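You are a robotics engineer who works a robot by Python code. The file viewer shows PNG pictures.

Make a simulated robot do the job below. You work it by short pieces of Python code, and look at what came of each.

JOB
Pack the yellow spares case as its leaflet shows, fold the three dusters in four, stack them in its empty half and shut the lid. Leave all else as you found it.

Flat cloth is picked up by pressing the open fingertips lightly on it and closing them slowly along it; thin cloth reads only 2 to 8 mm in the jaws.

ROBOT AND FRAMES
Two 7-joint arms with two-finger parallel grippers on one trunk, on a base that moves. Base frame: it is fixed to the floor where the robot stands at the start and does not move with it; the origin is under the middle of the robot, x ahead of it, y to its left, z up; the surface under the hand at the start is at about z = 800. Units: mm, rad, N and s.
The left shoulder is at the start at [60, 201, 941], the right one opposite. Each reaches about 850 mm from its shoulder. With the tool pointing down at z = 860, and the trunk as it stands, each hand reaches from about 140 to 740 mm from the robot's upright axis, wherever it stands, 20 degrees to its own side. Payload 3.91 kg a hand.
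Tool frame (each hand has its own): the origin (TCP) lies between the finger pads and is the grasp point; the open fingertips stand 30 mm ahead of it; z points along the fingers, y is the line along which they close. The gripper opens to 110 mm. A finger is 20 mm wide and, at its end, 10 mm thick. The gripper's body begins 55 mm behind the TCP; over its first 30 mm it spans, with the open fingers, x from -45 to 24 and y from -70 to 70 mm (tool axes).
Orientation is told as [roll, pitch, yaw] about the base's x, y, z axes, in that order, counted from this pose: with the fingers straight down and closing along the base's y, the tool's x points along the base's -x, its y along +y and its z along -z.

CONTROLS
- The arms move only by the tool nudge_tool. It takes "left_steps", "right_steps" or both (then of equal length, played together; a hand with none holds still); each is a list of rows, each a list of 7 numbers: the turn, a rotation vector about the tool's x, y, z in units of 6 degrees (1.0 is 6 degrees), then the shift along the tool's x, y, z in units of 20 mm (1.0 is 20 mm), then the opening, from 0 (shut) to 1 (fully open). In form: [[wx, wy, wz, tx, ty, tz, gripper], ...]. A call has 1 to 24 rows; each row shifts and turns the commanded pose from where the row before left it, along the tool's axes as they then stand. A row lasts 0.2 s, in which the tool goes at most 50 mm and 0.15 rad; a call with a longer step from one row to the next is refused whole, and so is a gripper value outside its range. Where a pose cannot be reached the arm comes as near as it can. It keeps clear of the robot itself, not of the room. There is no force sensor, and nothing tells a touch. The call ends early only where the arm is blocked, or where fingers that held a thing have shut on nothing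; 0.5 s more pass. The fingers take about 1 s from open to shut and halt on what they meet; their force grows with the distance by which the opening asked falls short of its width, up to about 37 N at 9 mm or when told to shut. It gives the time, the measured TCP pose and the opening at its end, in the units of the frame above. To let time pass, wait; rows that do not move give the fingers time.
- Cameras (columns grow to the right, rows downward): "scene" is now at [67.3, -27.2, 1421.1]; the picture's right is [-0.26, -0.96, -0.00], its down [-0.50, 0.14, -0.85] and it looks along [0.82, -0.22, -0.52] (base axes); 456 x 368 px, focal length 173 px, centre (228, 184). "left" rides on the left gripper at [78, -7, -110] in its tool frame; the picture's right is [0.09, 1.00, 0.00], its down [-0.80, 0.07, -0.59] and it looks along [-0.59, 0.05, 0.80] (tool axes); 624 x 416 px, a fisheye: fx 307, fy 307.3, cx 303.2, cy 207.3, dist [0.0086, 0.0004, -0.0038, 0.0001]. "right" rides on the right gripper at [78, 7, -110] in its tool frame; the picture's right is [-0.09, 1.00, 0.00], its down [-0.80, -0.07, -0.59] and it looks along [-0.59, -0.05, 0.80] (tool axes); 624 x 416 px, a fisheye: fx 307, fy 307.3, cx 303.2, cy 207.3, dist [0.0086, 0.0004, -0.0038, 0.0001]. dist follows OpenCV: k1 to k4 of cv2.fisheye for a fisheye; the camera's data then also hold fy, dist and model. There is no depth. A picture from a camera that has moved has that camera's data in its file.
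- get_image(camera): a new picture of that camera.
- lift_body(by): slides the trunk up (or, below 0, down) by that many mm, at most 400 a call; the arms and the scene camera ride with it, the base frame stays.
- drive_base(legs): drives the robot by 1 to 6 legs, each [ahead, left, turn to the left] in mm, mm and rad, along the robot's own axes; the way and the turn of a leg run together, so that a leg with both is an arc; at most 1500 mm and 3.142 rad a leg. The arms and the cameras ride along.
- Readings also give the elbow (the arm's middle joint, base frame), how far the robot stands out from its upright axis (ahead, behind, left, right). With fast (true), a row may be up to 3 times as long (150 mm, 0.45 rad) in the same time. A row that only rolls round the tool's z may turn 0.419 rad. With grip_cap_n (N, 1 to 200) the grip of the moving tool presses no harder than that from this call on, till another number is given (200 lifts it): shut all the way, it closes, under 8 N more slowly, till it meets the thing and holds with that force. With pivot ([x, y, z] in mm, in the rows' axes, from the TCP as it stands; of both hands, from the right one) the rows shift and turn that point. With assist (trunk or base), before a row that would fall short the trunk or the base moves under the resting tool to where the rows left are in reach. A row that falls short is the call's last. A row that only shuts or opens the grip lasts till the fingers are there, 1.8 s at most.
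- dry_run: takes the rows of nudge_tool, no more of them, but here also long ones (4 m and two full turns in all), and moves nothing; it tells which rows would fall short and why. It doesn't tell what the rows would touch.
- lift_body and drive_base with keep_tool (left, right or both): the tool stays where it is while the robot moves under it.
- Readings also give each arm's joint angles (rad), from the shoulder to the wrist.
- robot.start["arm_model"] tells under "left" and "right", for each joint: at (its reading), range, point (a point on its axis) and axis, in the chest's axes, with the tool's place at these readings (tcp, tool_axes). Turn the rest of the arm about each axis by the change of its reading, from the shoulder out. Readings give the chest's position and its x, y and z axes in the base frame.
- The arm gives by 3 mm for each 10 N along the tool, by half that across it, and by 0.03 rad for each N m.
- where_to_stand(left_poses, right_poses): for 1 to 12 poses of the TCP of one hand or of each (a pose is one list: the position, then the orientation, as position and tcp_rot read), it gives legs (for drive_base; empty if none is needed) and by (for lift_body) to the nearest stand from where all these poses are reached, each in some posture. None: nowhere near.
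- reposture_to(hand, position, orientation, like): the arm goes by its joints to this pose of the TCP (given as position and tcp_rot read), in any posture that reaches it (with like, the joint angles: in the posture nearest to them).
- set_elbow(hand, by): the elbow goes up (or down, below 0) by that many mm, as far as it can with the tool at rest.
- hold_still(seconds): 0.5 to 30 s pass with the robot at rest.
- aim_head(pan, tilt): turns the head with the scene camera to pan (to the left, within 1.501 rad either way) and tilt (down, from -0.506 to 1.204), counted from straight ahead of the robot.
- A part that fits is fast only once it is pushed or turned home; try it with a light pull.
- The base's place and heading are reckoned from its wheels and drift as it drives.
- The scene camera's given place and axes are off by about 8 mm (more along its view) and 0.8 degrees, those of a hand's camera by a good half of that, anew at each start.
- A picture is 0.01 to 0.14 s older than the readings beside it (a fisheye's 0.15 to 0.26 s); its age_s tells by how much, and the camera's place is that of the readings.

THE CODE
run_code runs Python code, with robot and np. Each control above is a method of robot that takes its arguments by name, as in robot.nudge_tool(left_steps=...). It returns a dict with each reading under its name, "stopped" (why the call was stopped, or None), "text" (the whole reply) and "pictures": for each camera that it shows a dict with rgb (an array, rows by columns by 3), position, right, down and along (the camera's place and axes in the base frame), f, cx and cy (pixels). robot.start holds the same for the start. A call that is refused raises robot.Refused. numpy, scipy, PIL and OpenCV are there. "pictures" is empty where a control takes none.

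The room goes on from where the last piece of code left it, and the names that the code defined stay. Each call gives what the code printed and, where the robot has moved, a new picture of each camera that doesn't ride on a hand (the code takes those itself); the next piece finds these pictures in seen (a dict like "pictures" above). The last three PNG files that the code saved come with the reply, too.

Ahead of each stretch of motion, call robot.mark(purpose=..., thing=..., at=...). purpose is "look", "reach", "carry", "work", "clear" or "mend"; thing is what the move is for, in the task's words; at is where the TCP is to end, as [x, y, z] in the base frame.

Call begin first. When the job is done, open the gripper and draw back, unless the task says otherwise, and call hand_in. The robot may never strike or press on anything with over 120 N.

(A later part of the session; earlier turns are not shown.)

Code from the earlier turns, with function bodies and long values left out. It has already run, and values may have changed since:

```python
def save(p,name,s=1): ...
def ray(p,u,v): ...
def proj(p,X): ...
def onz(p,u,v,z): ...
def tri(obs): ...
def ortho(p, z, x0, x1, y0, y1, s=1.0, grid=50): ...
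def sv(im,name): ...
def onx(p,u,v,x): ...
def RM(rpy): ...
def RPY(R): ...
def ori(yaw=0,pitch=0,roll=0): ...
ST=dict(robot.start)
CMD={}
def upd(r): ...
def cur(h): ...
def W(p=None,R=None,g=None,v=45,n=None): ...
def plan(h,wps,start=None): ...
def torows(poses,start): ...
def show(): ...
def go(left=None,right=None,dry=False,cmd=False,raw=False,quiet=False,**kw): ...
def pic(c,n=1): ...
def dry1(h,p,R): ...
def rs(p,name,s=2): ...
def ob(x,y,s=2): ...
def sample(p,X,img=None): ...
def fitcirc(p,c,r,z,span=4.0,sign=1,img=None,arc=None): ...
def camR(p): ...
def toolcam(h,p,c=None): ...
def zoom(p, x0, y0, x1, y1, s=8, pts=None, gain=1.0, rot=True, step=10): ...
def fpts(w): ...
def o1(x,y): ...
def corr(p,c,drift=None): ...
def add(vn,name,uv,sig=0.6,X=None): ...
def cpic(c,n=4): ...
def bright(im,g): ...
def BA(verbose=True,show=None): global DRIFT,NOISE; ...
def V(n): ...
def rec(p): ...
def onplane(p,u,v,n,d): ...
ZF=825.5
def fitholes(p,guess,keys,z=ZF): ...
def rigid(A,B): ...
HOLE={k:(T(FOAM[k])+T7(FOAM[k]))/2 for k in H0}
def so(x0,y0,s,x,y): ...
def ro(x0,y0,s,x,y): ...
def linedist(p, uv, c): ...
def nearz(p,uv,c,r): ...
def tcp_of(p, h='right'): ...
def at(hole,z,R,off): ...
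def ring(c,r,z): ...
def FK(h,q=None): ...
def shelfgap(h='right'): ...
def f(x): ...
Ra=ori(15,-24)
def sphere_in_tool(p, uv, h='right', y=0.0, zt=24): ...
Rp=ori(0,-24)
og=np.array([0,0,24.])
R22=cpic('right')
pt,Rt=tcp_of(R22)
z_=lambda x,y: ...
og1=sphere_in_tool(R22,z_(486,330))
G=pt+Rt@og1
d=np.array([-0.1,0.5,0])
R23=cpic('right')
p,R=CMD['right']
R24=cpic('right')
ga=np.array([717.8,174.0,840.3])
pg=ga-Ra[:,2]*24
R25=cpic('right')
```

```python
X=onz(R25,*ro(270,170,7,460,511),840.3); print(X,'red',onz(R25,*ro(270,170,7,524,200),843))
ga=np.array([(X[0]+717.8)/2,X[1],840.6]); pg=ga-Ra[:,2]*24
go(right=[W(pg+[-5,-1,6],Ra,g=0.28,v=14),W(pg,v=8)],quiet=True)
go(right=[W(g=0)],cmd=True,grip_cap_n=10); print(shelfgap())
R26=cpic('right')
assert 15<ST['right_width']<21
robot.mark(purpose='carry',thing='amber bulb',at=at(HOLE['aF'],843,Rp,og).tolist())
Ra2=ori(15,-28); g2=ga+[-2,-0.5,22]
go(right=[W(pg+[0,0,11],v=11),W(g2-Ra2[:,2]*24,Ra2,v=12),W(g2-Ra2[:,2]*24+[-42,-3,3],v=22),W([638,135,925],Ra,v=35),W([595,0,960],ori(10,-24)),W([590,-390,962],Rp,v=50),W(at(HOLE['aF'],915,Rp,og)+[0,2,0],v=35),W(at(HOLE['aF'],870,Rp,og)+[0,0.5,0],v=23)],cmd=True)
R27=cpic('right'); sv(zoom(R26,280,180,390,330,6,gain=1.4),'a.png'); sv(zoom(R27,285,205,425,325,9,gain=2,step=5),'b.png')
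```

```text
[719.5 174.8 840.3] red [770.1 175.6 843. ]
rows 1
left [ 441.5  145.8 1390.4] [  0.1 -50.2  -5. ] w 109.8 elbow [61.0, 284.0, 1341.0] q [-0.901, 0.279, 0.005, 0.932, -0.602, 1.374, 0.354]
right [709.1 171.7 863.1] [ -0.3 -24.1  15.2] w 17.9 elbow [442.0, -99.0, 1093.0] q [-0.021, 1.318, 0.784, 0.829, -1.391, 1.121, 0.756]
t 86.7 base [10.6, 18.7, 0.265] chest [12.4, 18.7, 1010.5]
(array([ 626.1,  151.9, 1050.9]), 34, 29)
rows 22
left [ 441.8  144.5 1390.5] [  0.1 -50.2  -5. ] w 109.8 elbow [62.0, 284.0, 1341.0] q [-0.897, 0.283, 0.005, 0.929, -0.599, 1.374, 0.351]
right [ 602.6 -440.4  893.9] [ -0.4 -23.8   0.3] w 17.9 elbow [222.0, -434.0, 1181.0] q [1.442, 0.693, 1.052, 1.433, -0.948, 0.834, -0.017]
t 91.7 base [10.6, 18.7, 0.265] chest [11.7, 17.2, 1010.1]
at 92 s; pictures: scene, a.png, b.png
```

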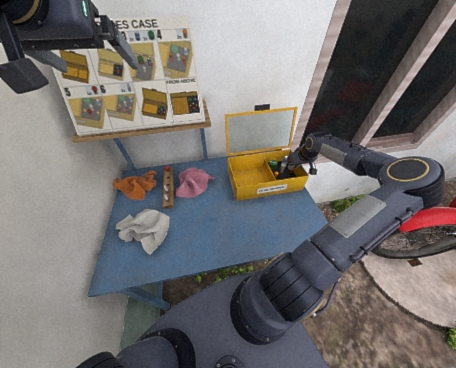

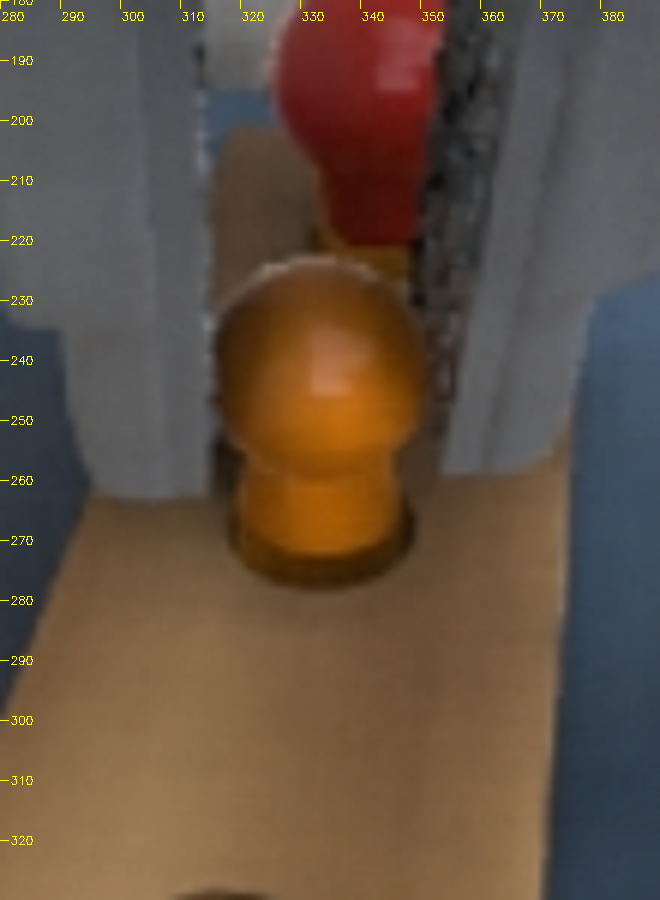

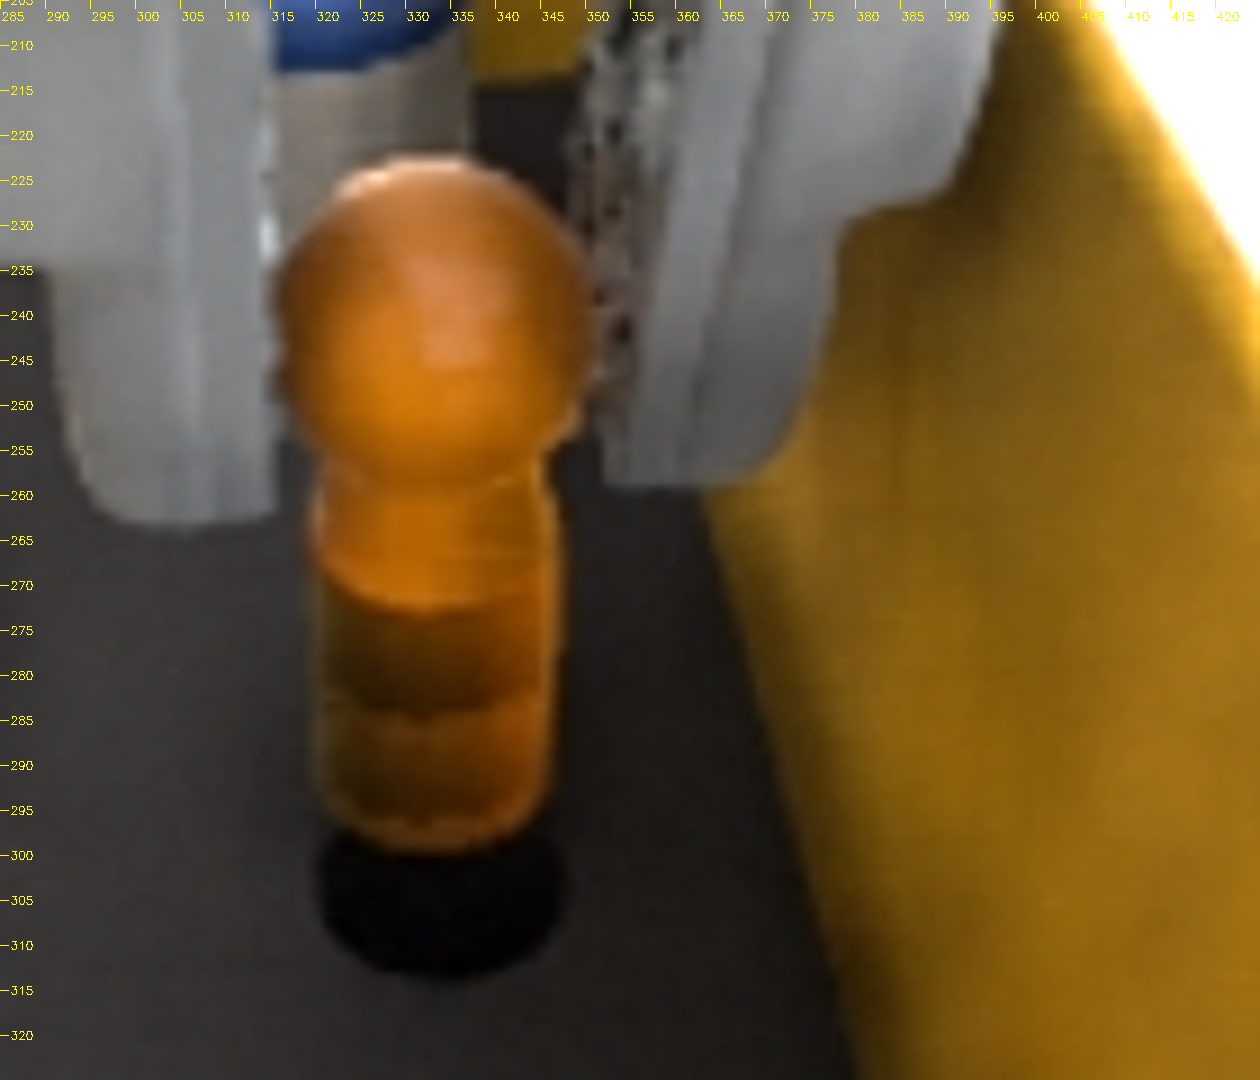

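```python
R27=cpic('right'); pt,Rt=tcp_of(R27)
z_=lambda x,y: ro(285,205,9,x,y)
og1=sphere_in_tool(R27,z_(436,320),zt=25.3); G=pt+Rt@og1; print(og1,'globe',G,'tcp',pt,'cmd',CMD['right'][0])
hh=fitcirc(R27,HOLE['aF']+[2,0],8.2,ZF,span=3,arc=(1.6,4.7)); print(hh)
e=[linedist(R27,z_(x,y),G) for x,y in[(310,560),(565,560),(314,760),(552,760)]]; print(np.round(e,1))
zb=nearz(R27,z_(432,855),G,7); print('bottom',zb)
d=np.array([hh[0][0]-G[0],hh[0][1]-(G[1]+(e[2][0]+e[3][0])/2),0]); print(d)
assert np.abs(d).max()<2.5
p,R=CMD['right']
go(right=[W(p+d+[0,0,-6],v=7),W(p+d+[0,0,807.8-zb],v=5)],cmd=True)
R28=cpic('right'); print(tcp_of(R28)[0],CMD['right'][0]); sv(zoom(R28,265,185,405,305,8,gain=2),'a.png')
```

```text
[ 0.4 -0.4 25.5] globe [ 612.5 -440.   871.1] tcp [ 602.6 -439.6  894.6] cmd [ 599.9 -439.6  891.9]
(array([ 611.2, -440.2]), np.float64(8.20535732801181), 0.08862778242373705)
[[  7.7 853.8]
 [ -7.6 853.6]
 [  7.9 836.9]
 [ -7.2 836.7]]
bottom 834.9013265386787
[-1.3 -0.5  0. ]
rows 6
left [ 441.9  144.5 1390.4] [  0.1 -50.1  -5. ] w 109.8 elbow [61.0, 285.0, 1342.0] q [-0.897, 0.279, 0.005, 0.935, -0.599, 1.37, 0.354]
right [ 601.7 -441.7  867.1] [ -0.3 -23.8   0.3] w 17.9 elbow [226.0, -442.0, 1167.0] q [1.443, 0.745, 1.035, 1.447, -1.007, 0.791, 0.009]
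t 93.3 base [10.6, 18.7, 0.265] chest [11.8, 17.2, 1011.3]
[ 601.9 -440.9  867.8] [ 598.6 -440.1  864.8]
at 93 s; pictures: scene, a.png
```

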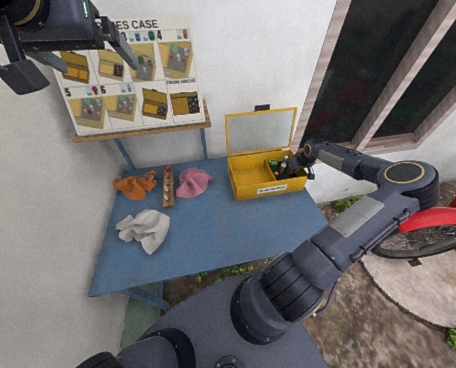

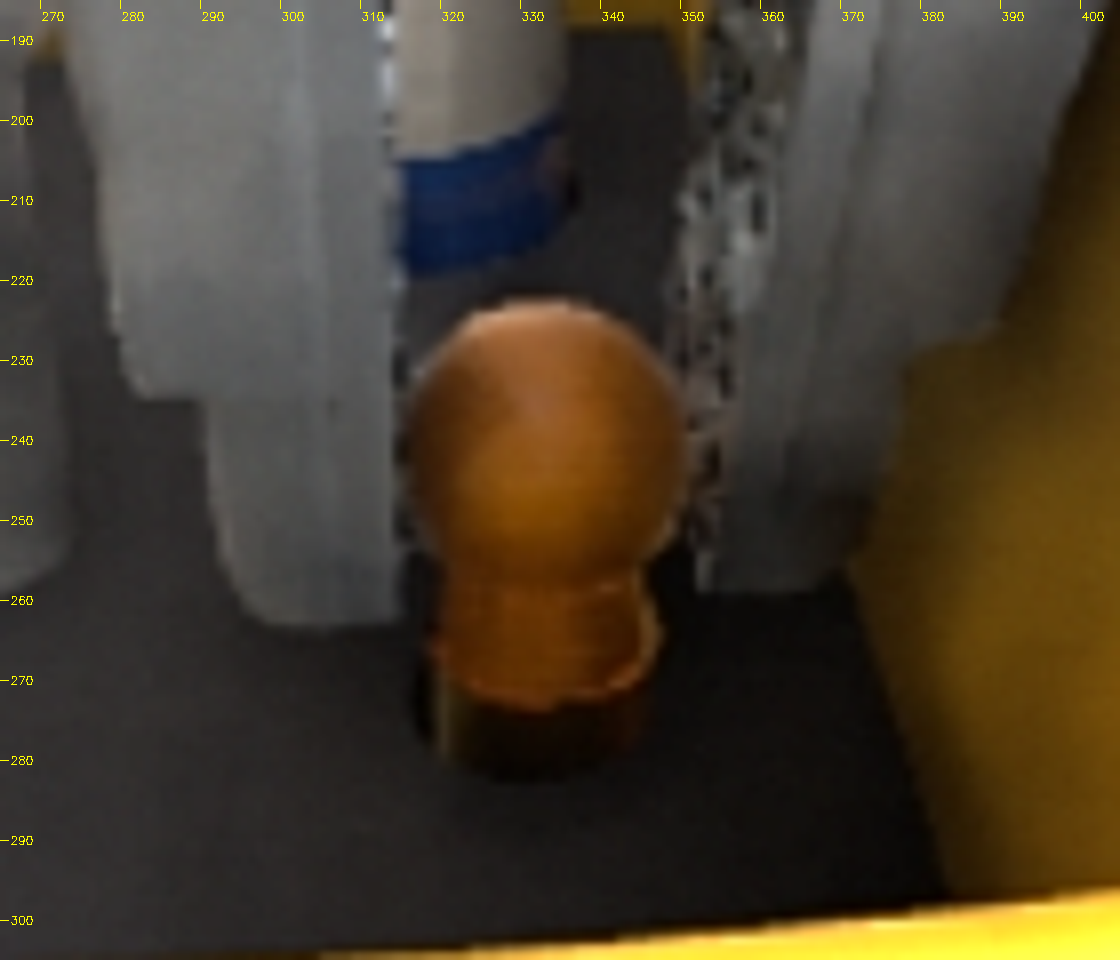

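```python
p,R=CMD['right']
robot.mark(purpose='clear',thing='amber bulb',at=[595,-430,940])
go(right=[W(p+[0,0.8,0],g=0.2,n=3),W(g=0.2),W(p+[0,1,28],v=14),W([595,-430,940],g=0.25,v=40)],cmd=True,grip_cap_n=200,quiet=True)
R29=cpic('right'); sv(zoom(R29,150,160,450,416,4,gain=1.3),'a.png')
Rr_=ori(22,-28); gr_=np.array([769.3,175.4,843.]); pg=gr_-Rr_[:,2]*24
robot.mark(purpose='reach',thing='red bulb',at=pg.tolist())
go(right=[W([600,60,935],Rr_,g=0.36,v=50),W([640,150,915],v=45),W([680,166,886],v=28),W([740,167,876],v=22)],cmd=True); print(shelfgap())
R30=cpic('right'); sv(zoom(R30,270,170,400,330,7,gain=1.4),'b.png')
print('expect',o1(*proj(R30,gr_)))
```

```text
rows 18
left [ 441.6  145.8 1390.4] [  0.1 -50.2  -5. ] w 109.8 elbow [61.0, 285.0, 1342.0] q [-0.901, 0.279, 0.005, 0.937, -0.602, 1.372, 0.356]
right [741.1 167.1 875.7] [  0.  -27.9  22.2] w 38.8 elbow [445.0, -103.0, 1086.0] q [0.002, 1.333, 0.819, 0.737, -1.375, 1.052, 0.538]
t 99.9 base [10.6, 18.7, 0.265] chest [12.5, 18.7, 1011.3]
(array([ 650.8,  131.2, 1058.3]), 22, 22)
expect (np.float64(336.2694688434524), np.float64(240.2314519127309))
at 100 s; pictures: scene, a.png, b.png
```

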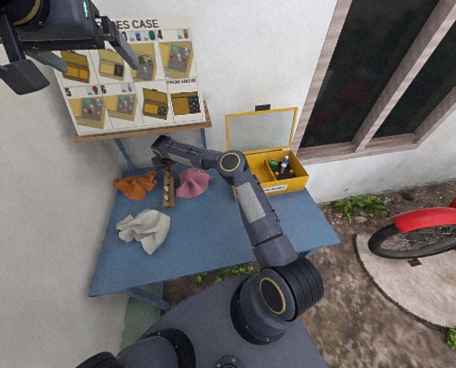

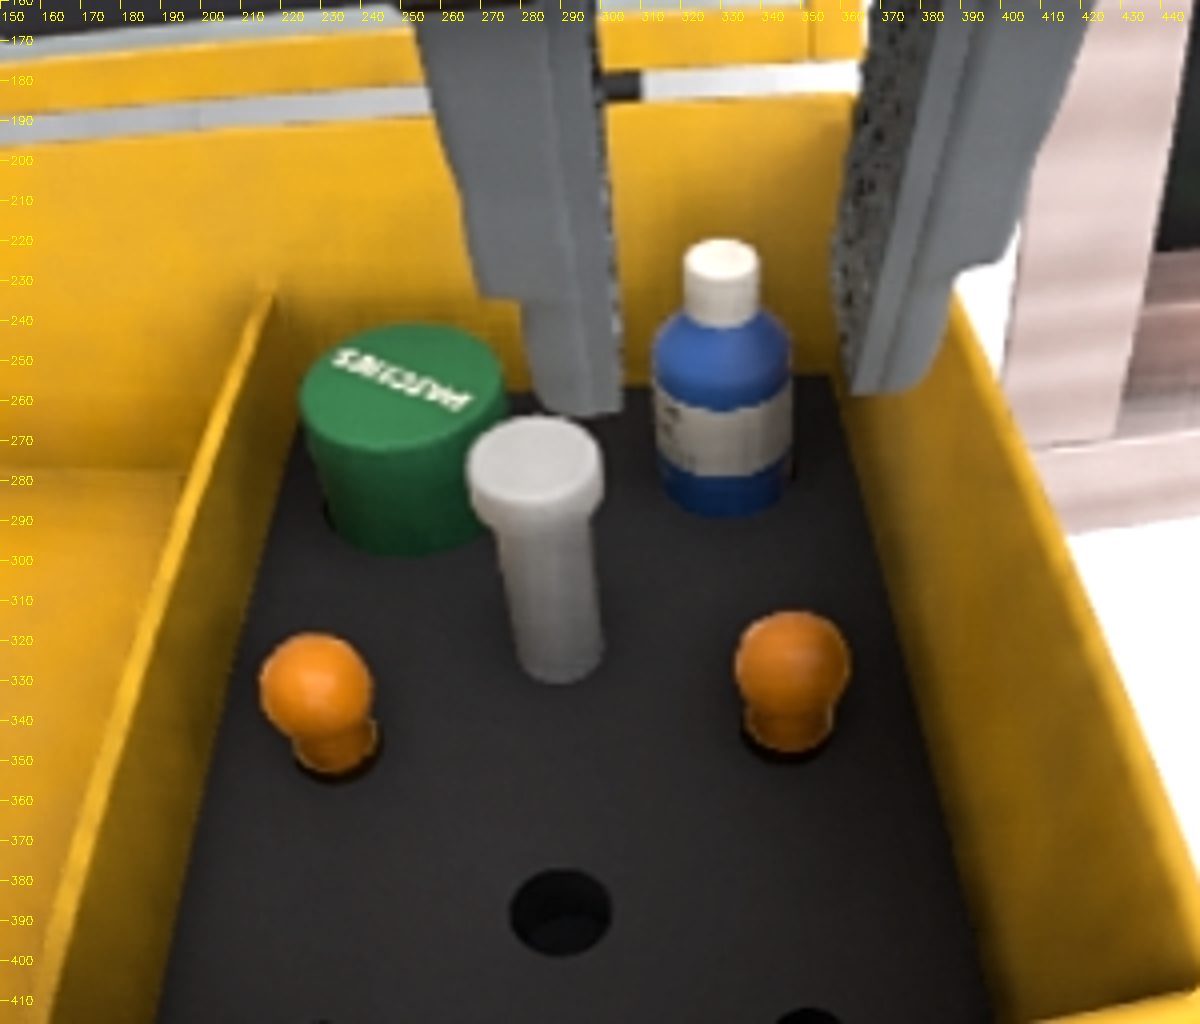

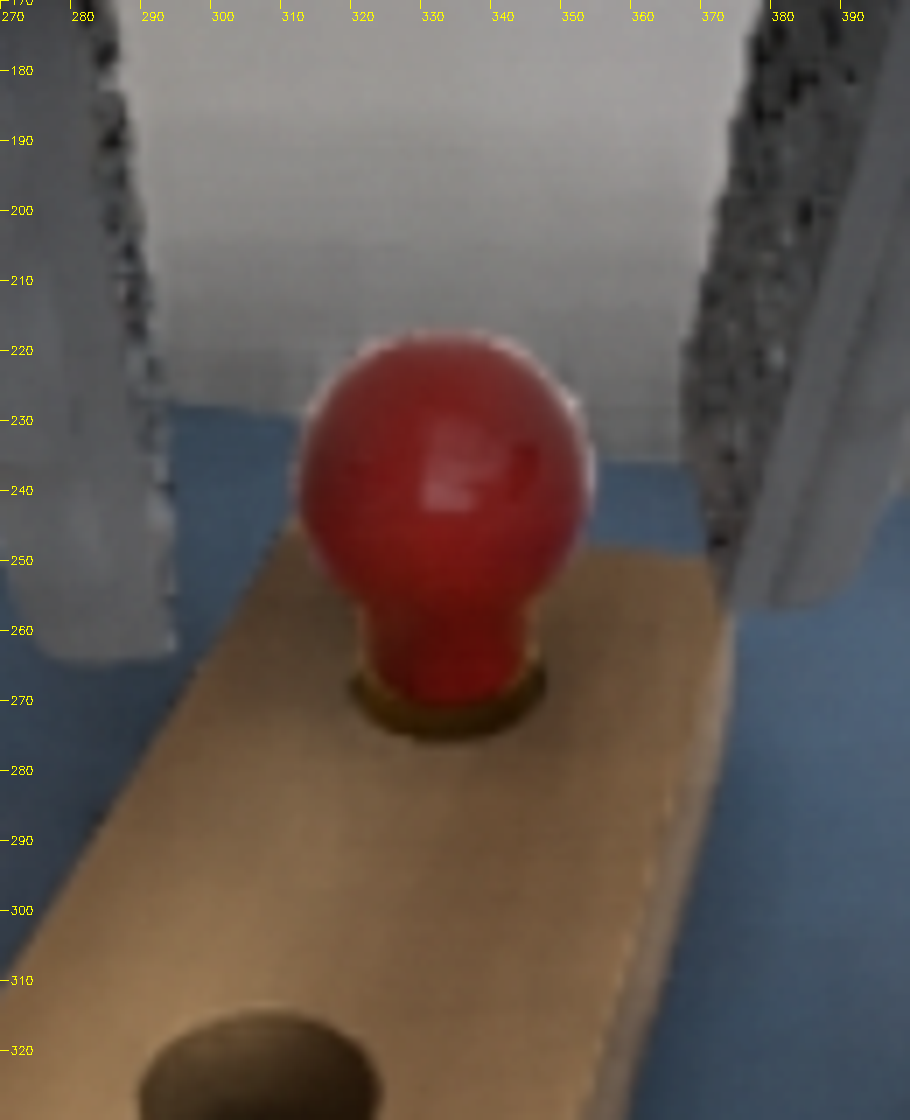

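```python
X=onz(R30,*ro(270,170,7,444,478),843.3); print(X)
ga=np.array([(X[0]+769.3)/2,X[1]-0.3,843.3]); pg=ga-Rr_[:,2]*23.5
go(right=[W(pg+[-5,-2,5],Rr_,g=0.34,v=14),W(pg,v=8)],quiet=True)
go(right=[W(g=0)],cmd=True,grip_cap_n=10); print(shelfgap())
R31=cpic('right')
assert 20<ST['right_width']<28
Rp=ori(0,-28)
robot.mark(purpose='carry',thing='red bulb',at=at(HOLE['red'],846.5,Rp,og).tolist())
Ra2=ori(22,-32); g2=ga+[-2,-0.8,22]
go(right=[W(pg+[0,0,11],v=11),W(g2-Ra2[:,2]*23.5,Ra2,v=12),W(g2-Ra2[:,2]*23.5+[-88,-5,4],v=30),W([638,135,925],ori(18,-28),v=35),W([590,0,962],ori(10,-28)),W([562,-360,965],Rp,v=50),W(at(HOLE['red'],918,Rp,og)+[-1,0,0],v=35),W(at(HOLE['red'],874,Rp,og)+[-1,0,0],v=23)],cmd=True)
R32=cpic('right'); sv(zoom(R31,280,180,390,330,6,gain=1.4),'a.png'); sv(zoom(R32,275,205,395,325,9,gain=2,step=5),'b.png'); rs(R32,'c.png')
```

```text
[770.5 177.5 843.3]
rows 1
left [ 441.6  145.8 1390.4] [  0.1 -50.2  -5. ] w 109.8 elbow [61.0, 285.0, 1342.0] q [-0.901, 0.279, 0.005, 0.937, -0.602, 1.372, 0.356]
right [759.3 172.4 864.3] [ -0.3 -28.   22.3] w 23.9 elbow [443.0, -80.0, 1068.0] q [-0.044, 1.408, 0.819, 0.571, -1.356, 1.054, 0.443]
t 102.5 base [10.6, 18.7, 0.265] chest [12.5, 18.8, 1011.2]
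(array([ 667.9,  137.9, 1047. ]), 31, 35)
rows 23
left [ 441.7  144.5 1390.4] [  0.1 -50.2  -5. ] w 109.8 elbow [62.0, 284.0, 1341.0] q [-0.897, 0.281, 0.005, 0.93, -0.599, 1.372, 0.353]
right [ 563.5 -400.4  897.1] [ -0.1 -28.    0.1] w 23.9 elbow [193.0, -407.0, 1231.0] q [1.529, 0.513, 1.005, 1.716, -0.864, 0.574, 0.045]
t 107.7 base [10.6, 18.7, 0.265] chest [11.6, 17.3, 1010.6]
at 108 s; pictures: scene, a.png, b.png, c.png
```

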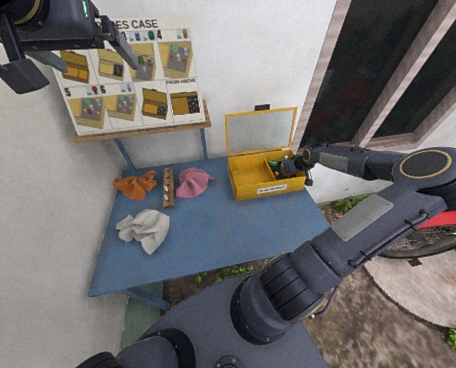

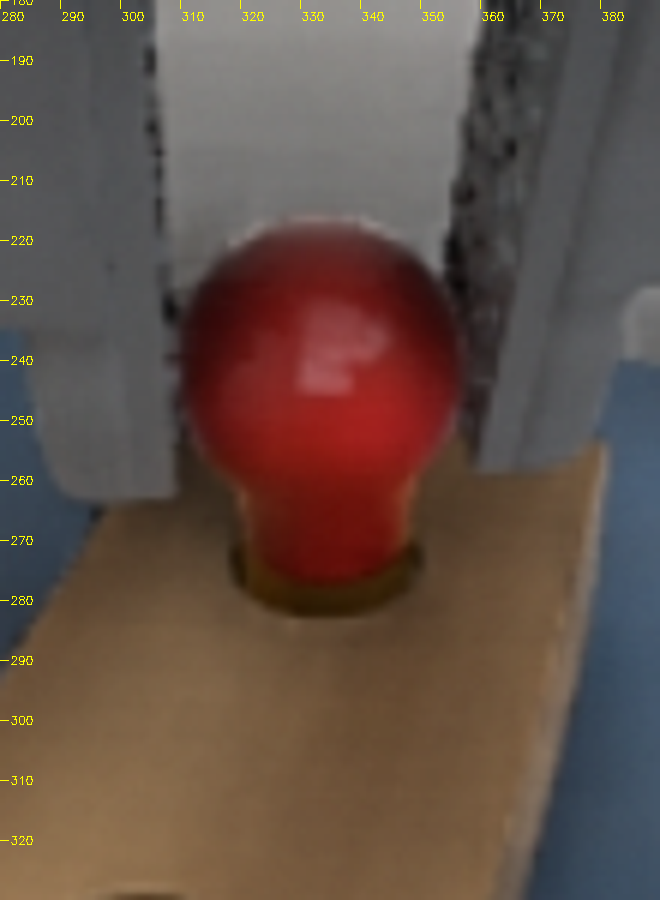

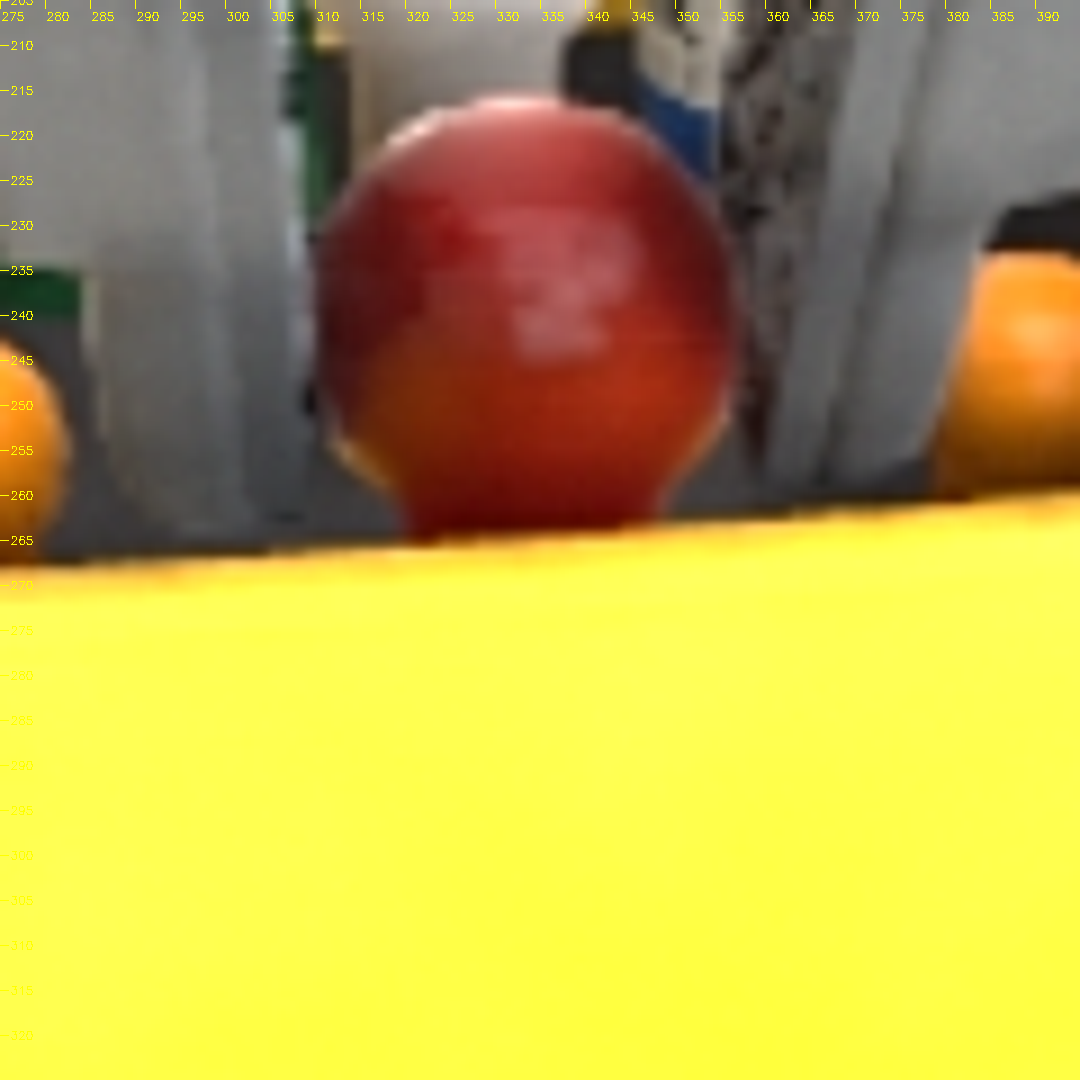

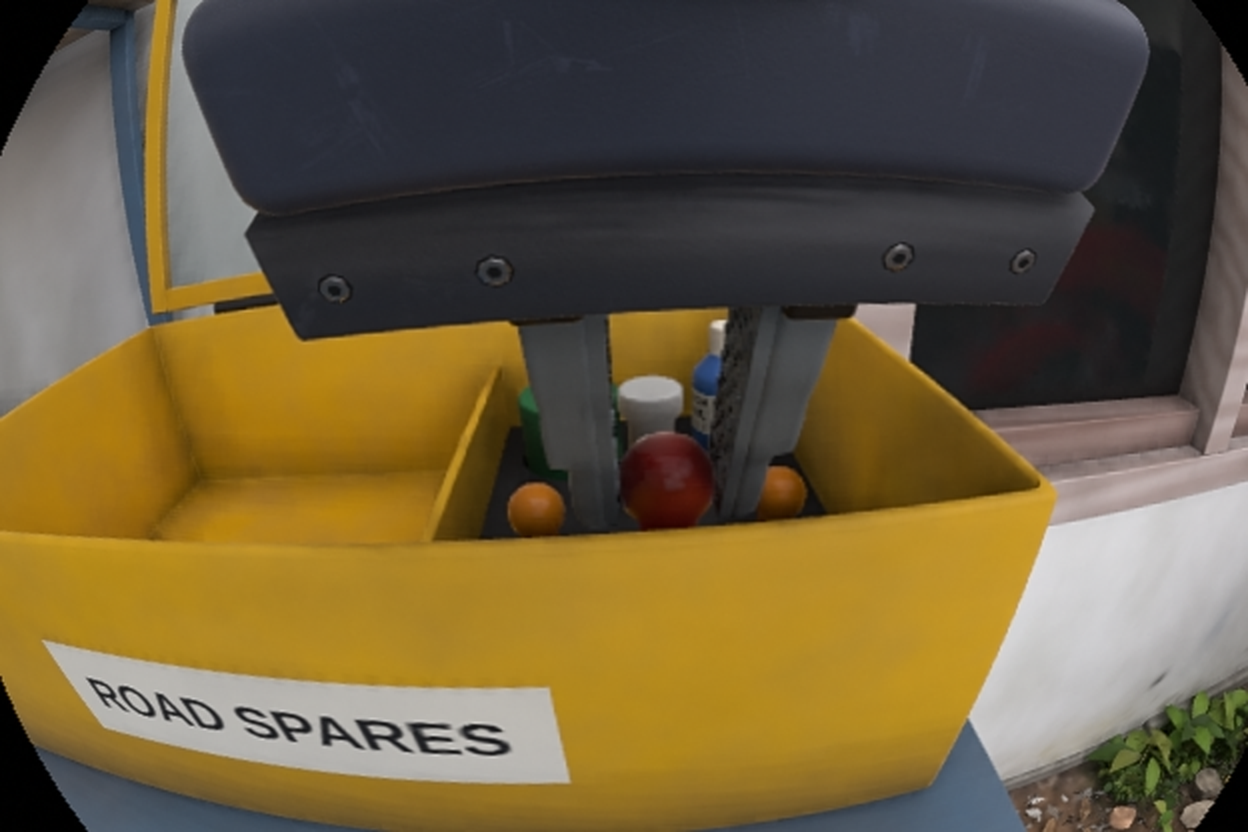

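```python
R32=cpic('right'); pt,Rt=tcp_of(R32)
z_=lambda x,y: ro(275,205,9,x,y)
og1=sphere_in_tool(R32,z_(524,312),zt=24.5); G=pt+Rt@og1; print(og1,'globe',G,'tcp',pt,'cmd',CMD['right'][0])
print('R29 red hole',fitcirc(R29,HOLE['red']+[2,0],8.2,ZF,span=3))
aL=onz(R29,*ro(150,160,4,315,689),843.6); aR=onz(R29,*ro(150,160,4,793,669),843.6); print('R29 ambers',aL,aR)
print('R32 ambers',onz(R32,*ob(536,510),843.6),onz(R32,*ob(779,493),843.6))
print('rim',onz(R32,*ob(665,529),897),'R22 rim',onz(R22,*ob(665,749),897),'R29',onz(R29,*ro(150,160,4,1050,1010),897))
```

```text
[ 0.3 -0.2 24.7] globe [ 574.9 -399.8  875.9] tcp [ 563.6 -399.6  897.8] cmd [ 563.4 -399.9  895.2]
R29 red hole (array([ 577.7, -399.3]), np.float64(8.269846866249159), 0.06400424873925037)
R29 ambers [ 612.1 -358.9  843.6] [ 611.5 -440.3  843.6]
R32 ambers [ 613.4 -359.7  843.6] [ 612.9 -441.8  843.6]
rim [ 524.8 -394.7  897. ] R22 rim [ 523.1 -351.   897. ] R29 [ 524.1 -451.4  897. ]
at 108 s; pictures: none, as the robot has not moved
```

```python
p,R=CMD['right']; d=np.array([3.0,-0.5,0])
go(right=[W(p+d+[0,0,-4],v=7,n=2),W(p+d+[0,0,-17],v=4.5)],cmd=True,quiet=True)
R33=cpic('right'); print(tcp_of(R33)[0],CMD['right'][0]); sv(zoom(R33,275,185,395,275,9,gain=2,step=5),'a.png')
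```

```text
[ 566.7 -400.3  880.7] [ 566.4 -400.4  878.2]
at 109 s; pictures: scene, a.png
```

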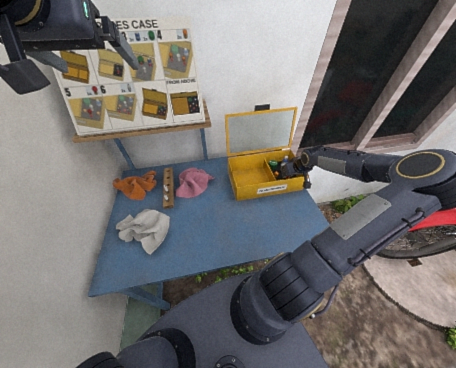

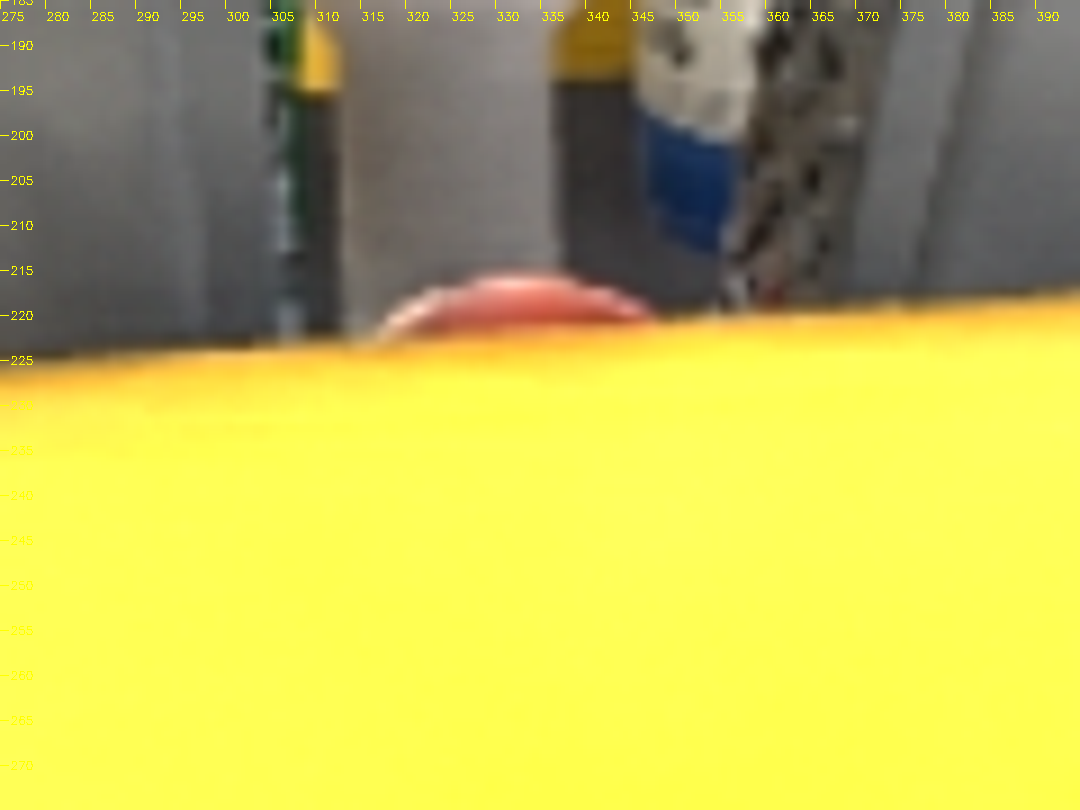

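```python
p,R=CMD['right']
go(right=[W(p+[0,0,-12],v=4)],cmd=True)
z1=tcp_of(cpic('right',1))[0]; print(z1,CMD['right'][0])
assert z1[2]<871
p,R=CMD['right']
robot.mark(purpose='clear',thing='red bulb',at=[585,-385,960])
go(right=[W(p+[0,0,0.5],g=0.27,n=3),W(g=0.27),W(p+[0,0,30],v=15),W([585,-385,960],ori(0,-16),g=0.27,v=40)],cmd=True,grip_cap_n=200,quiet=True)
R34=cpic('right'); sv(zoom(R34,190,160,490,416,4,gain=1.3),'a.png')
```

```text
rows 3
left [ 442.1  144.3 1390.3] [  0.1 -50.1  -5. ] w 109.8 elbow [62.0, 284.0, 1341.0] q [-0.897, 0.283, 0.005, 0.932, -0.599, 1.372, 0.353]
right [ 566.4 -401.4  868.7] [  0.  -28.    0.1] w 23.9 elbow [204.0, -417.0, 1215.0] q [1.489, 0.572, 0.946, 1.717, -0.949, 0.527, 0.101]
t 110.5 base [10.6, 18.7, 0.265] chest [11.6, 17.3, 1010.8]
[ 566.6 -400.5  869.4] [ 566.4 -400.4  866.2]
at 113 s; pictures: scene, a.png
```

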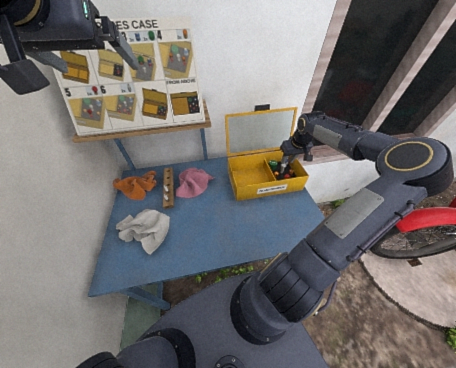

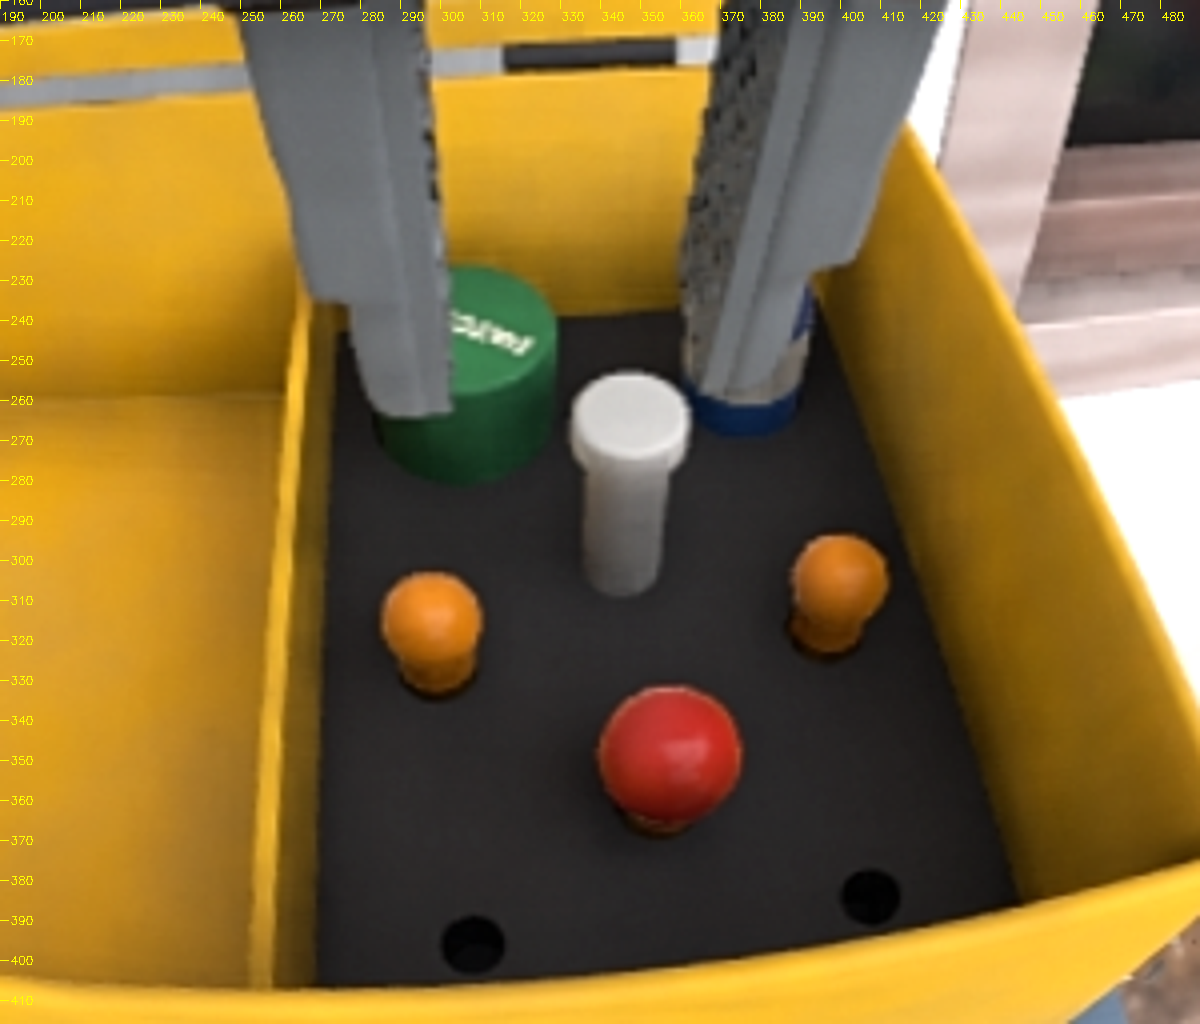

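```python
for k in('pN','pF'): print(k,fitcirc(R34,HOLE[k]+[1.5,0],5.7,ZF,span=3),HOLE[k])
Rk=ori(15,-12); gk=np.array([569.7,172.9,853.5]); pg=gk-Rk[:,2]*20
robot.mark(purpose='reach',thing='spark plug',at=pg.tolist())
go(right=[W([550,110,955],Rk,g=0.27,v=50),W(pg-Rk[:,2]*52,v=30)],cmd=True); print(shelfgap())
R35=cpic('right'); sv(zoom(R35,270,190,400,350,7,gain=1.4),'a.png')
print('expect',o1(*proj(R35,[569.7,172.8,874])))
```

```text
pN (array([ 549.3, -364.2]), np.float64(6.348970237879024), 0.9039495853093213) [ 549.6 -363.6]
pF (array([ 549.8, -436.5]), np.float64(5.883893167852509), 0.9320446439147648) [ 549.5 -435.9]
rows 13
left [ 441.6  145.8 1390.4] [  0.1 -50.2  -5. ] w 109.8 elbow [61.0, 284.0, 1341.0] q [-0.901, 0.281, 0.005, 0.932, -0.6, 1.374, 0.354]
right [555.2 168.  924.2] [ -0.4 -11.9  15. ] w 30.0 elbow [413.0, -134.0, 1177.0] q [-0.038, 1.033, 0.803, 1.299, -1.154, 1.299, 1.023]
t 116.9 base [10.6, 18.7, 0.265] chest [12.1, 18.6, 1010.7]
(array([ 512.2,  159.1, 1125.4]), 88, 64)
expect (np.float64(329.72746505748637), np.float64(257.75067330114837))
at 117 s; pictures: scene, a.png
```

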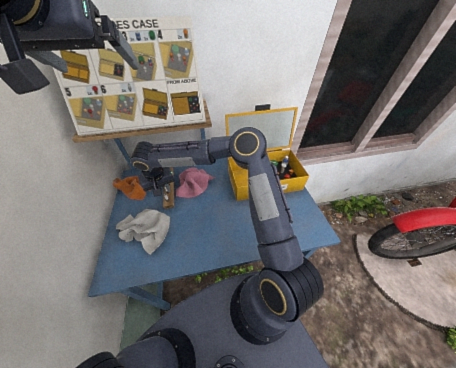

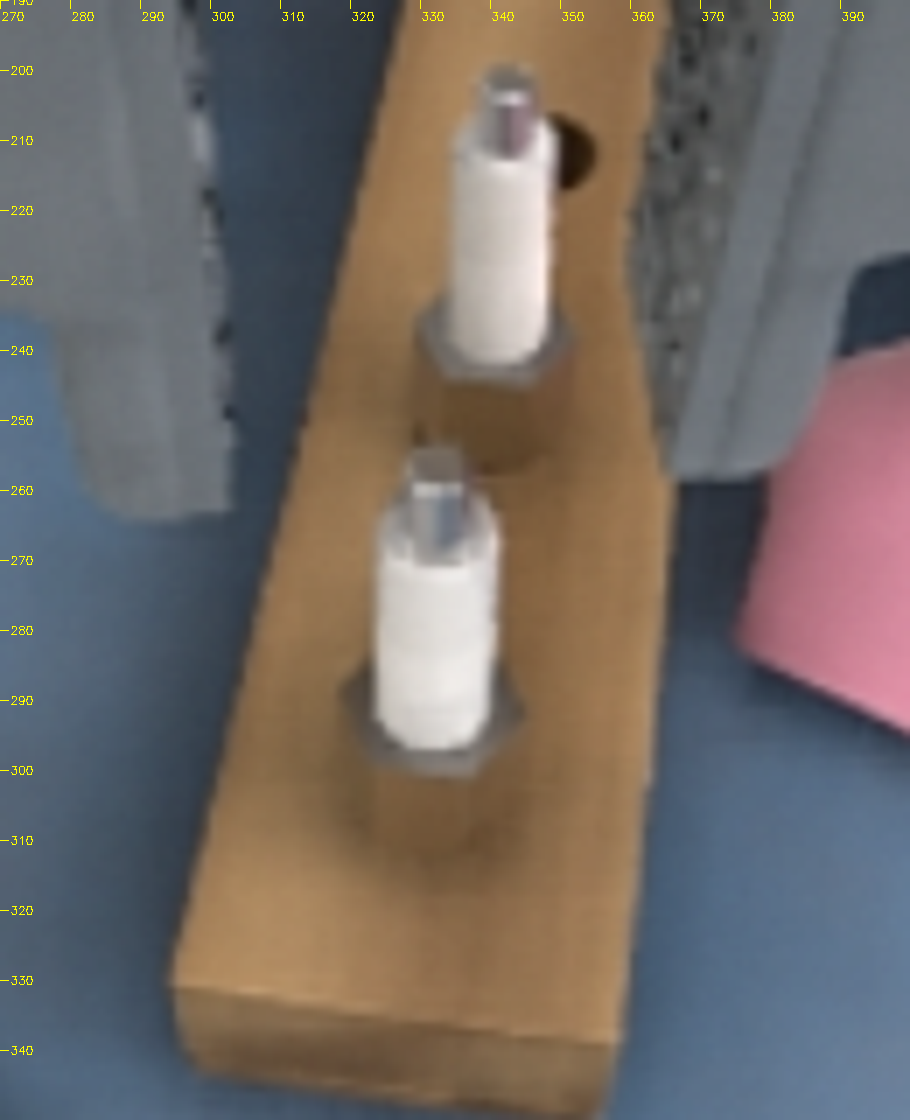

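```python
z_=lambda x,y: ro(270,190,7,x,y)
X=onz(R35,*z_(438,467),874); X2=onz(R35,*z_(509,82),874); print(X,X2)
print([np.round(linedist(R35,z_(x,y),X),1) for x,y in [(377,560),(500,560),(373,700),(492,700)]],nearz(R35,z_(432,750),X,5.5))
gk=np.array([X[0],X[1],853.5]); pg=gk-Rk[:,2]*20
go(right=[W(pg-Rk[:,2]*18,Rk,g=0.24,v=18),W(pg,v=9)],quiet=True)
go(right=[W(g=0)],cmd=True,grip_cap_n=18); print(shelfgap())
R36=cpic('right')
assert 7<ST['right_width']<13
Rp=ori(-90,-12); ok=np.array([0,0,20.])
robot.mark(purpose='carry',thing='spark plug',at=at(HOLE['pN'],857,Rp,ok).tolist())
go(right=[W(pg+[0,0,28],v=14),W(pg+[-8,-30,70],ori(8,-12),v=35),W([548,-30,985],ori(-25,-12)),W([551,-320,992],Rp,v=50),W(at(HOLE['pN']+[1.5,0],945,Rp,ok),v=35),W(at(HOLE['pN']+[1.5,0],888,Rp,ok),v=22)],cmd=True)
R37=cpic('right'); sv(zoom(R36,280,170,390,320,6,gain=1.4),'a.png'); sv(zoom(R37,285,180,385,330,8,gain=1.6,step=5),'b.png'); rs(R37,'c.png')
```

```text
[570.8 171.2 874. ] [621.6 171.8 874. ]
[array([  5.2, 861. ]), array([ -5.7, 861.5]), array([  5.7, 838.2]), array([ -5.8, 838.8])] 837.6231391180035
rows 1
left [ 441.5  145.7 1390.5] [  0.1 -50.2  -5. ] w 109.8 elbow [61.0, 284.0, 1341.0] q [-0.901, 0.279, 0.005, 0.934, -0.6, 1.374, 0.354]
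right [566.7 170.3 873.2] [  0.1 -11.9  14.8] w 9.9 elbow [426.0, -128.0, 1151.0] q [-0.012, 1.121, 0.766, 1.293, -1.216, 1.213, 1.038]
t 119.5 base [10.6, 18.7, 0.265] chest [12.2, 18.6, 1010.9]
(array([ 524.9,  159.6, 1074.2]), 85, 61)
rows 21
left [ 441.9  144.4 1390.4] [  0.1 -50.1  -5. ] w 109.8 elbow [62.0, 284.0, 1341.0] q [-0.899, 0.281, 0.005, 0.932, -0.6, 1.372, 0.354]
right [ 551.8 -359.1  906.6] [ -0.2 -12.1 -90. ] w 9.9 elbow [275.0, -341.0, 1252.0] q [0.855, 0.482, 0.483, 1.538, -0.845, 1.126, 1.77]
t 124.8 base [10.6, 18.7, 0.265] chest [11.9, 17.5, 1010.8]
at 125 s; pictures: scene, a.png, b.png, c.png
```

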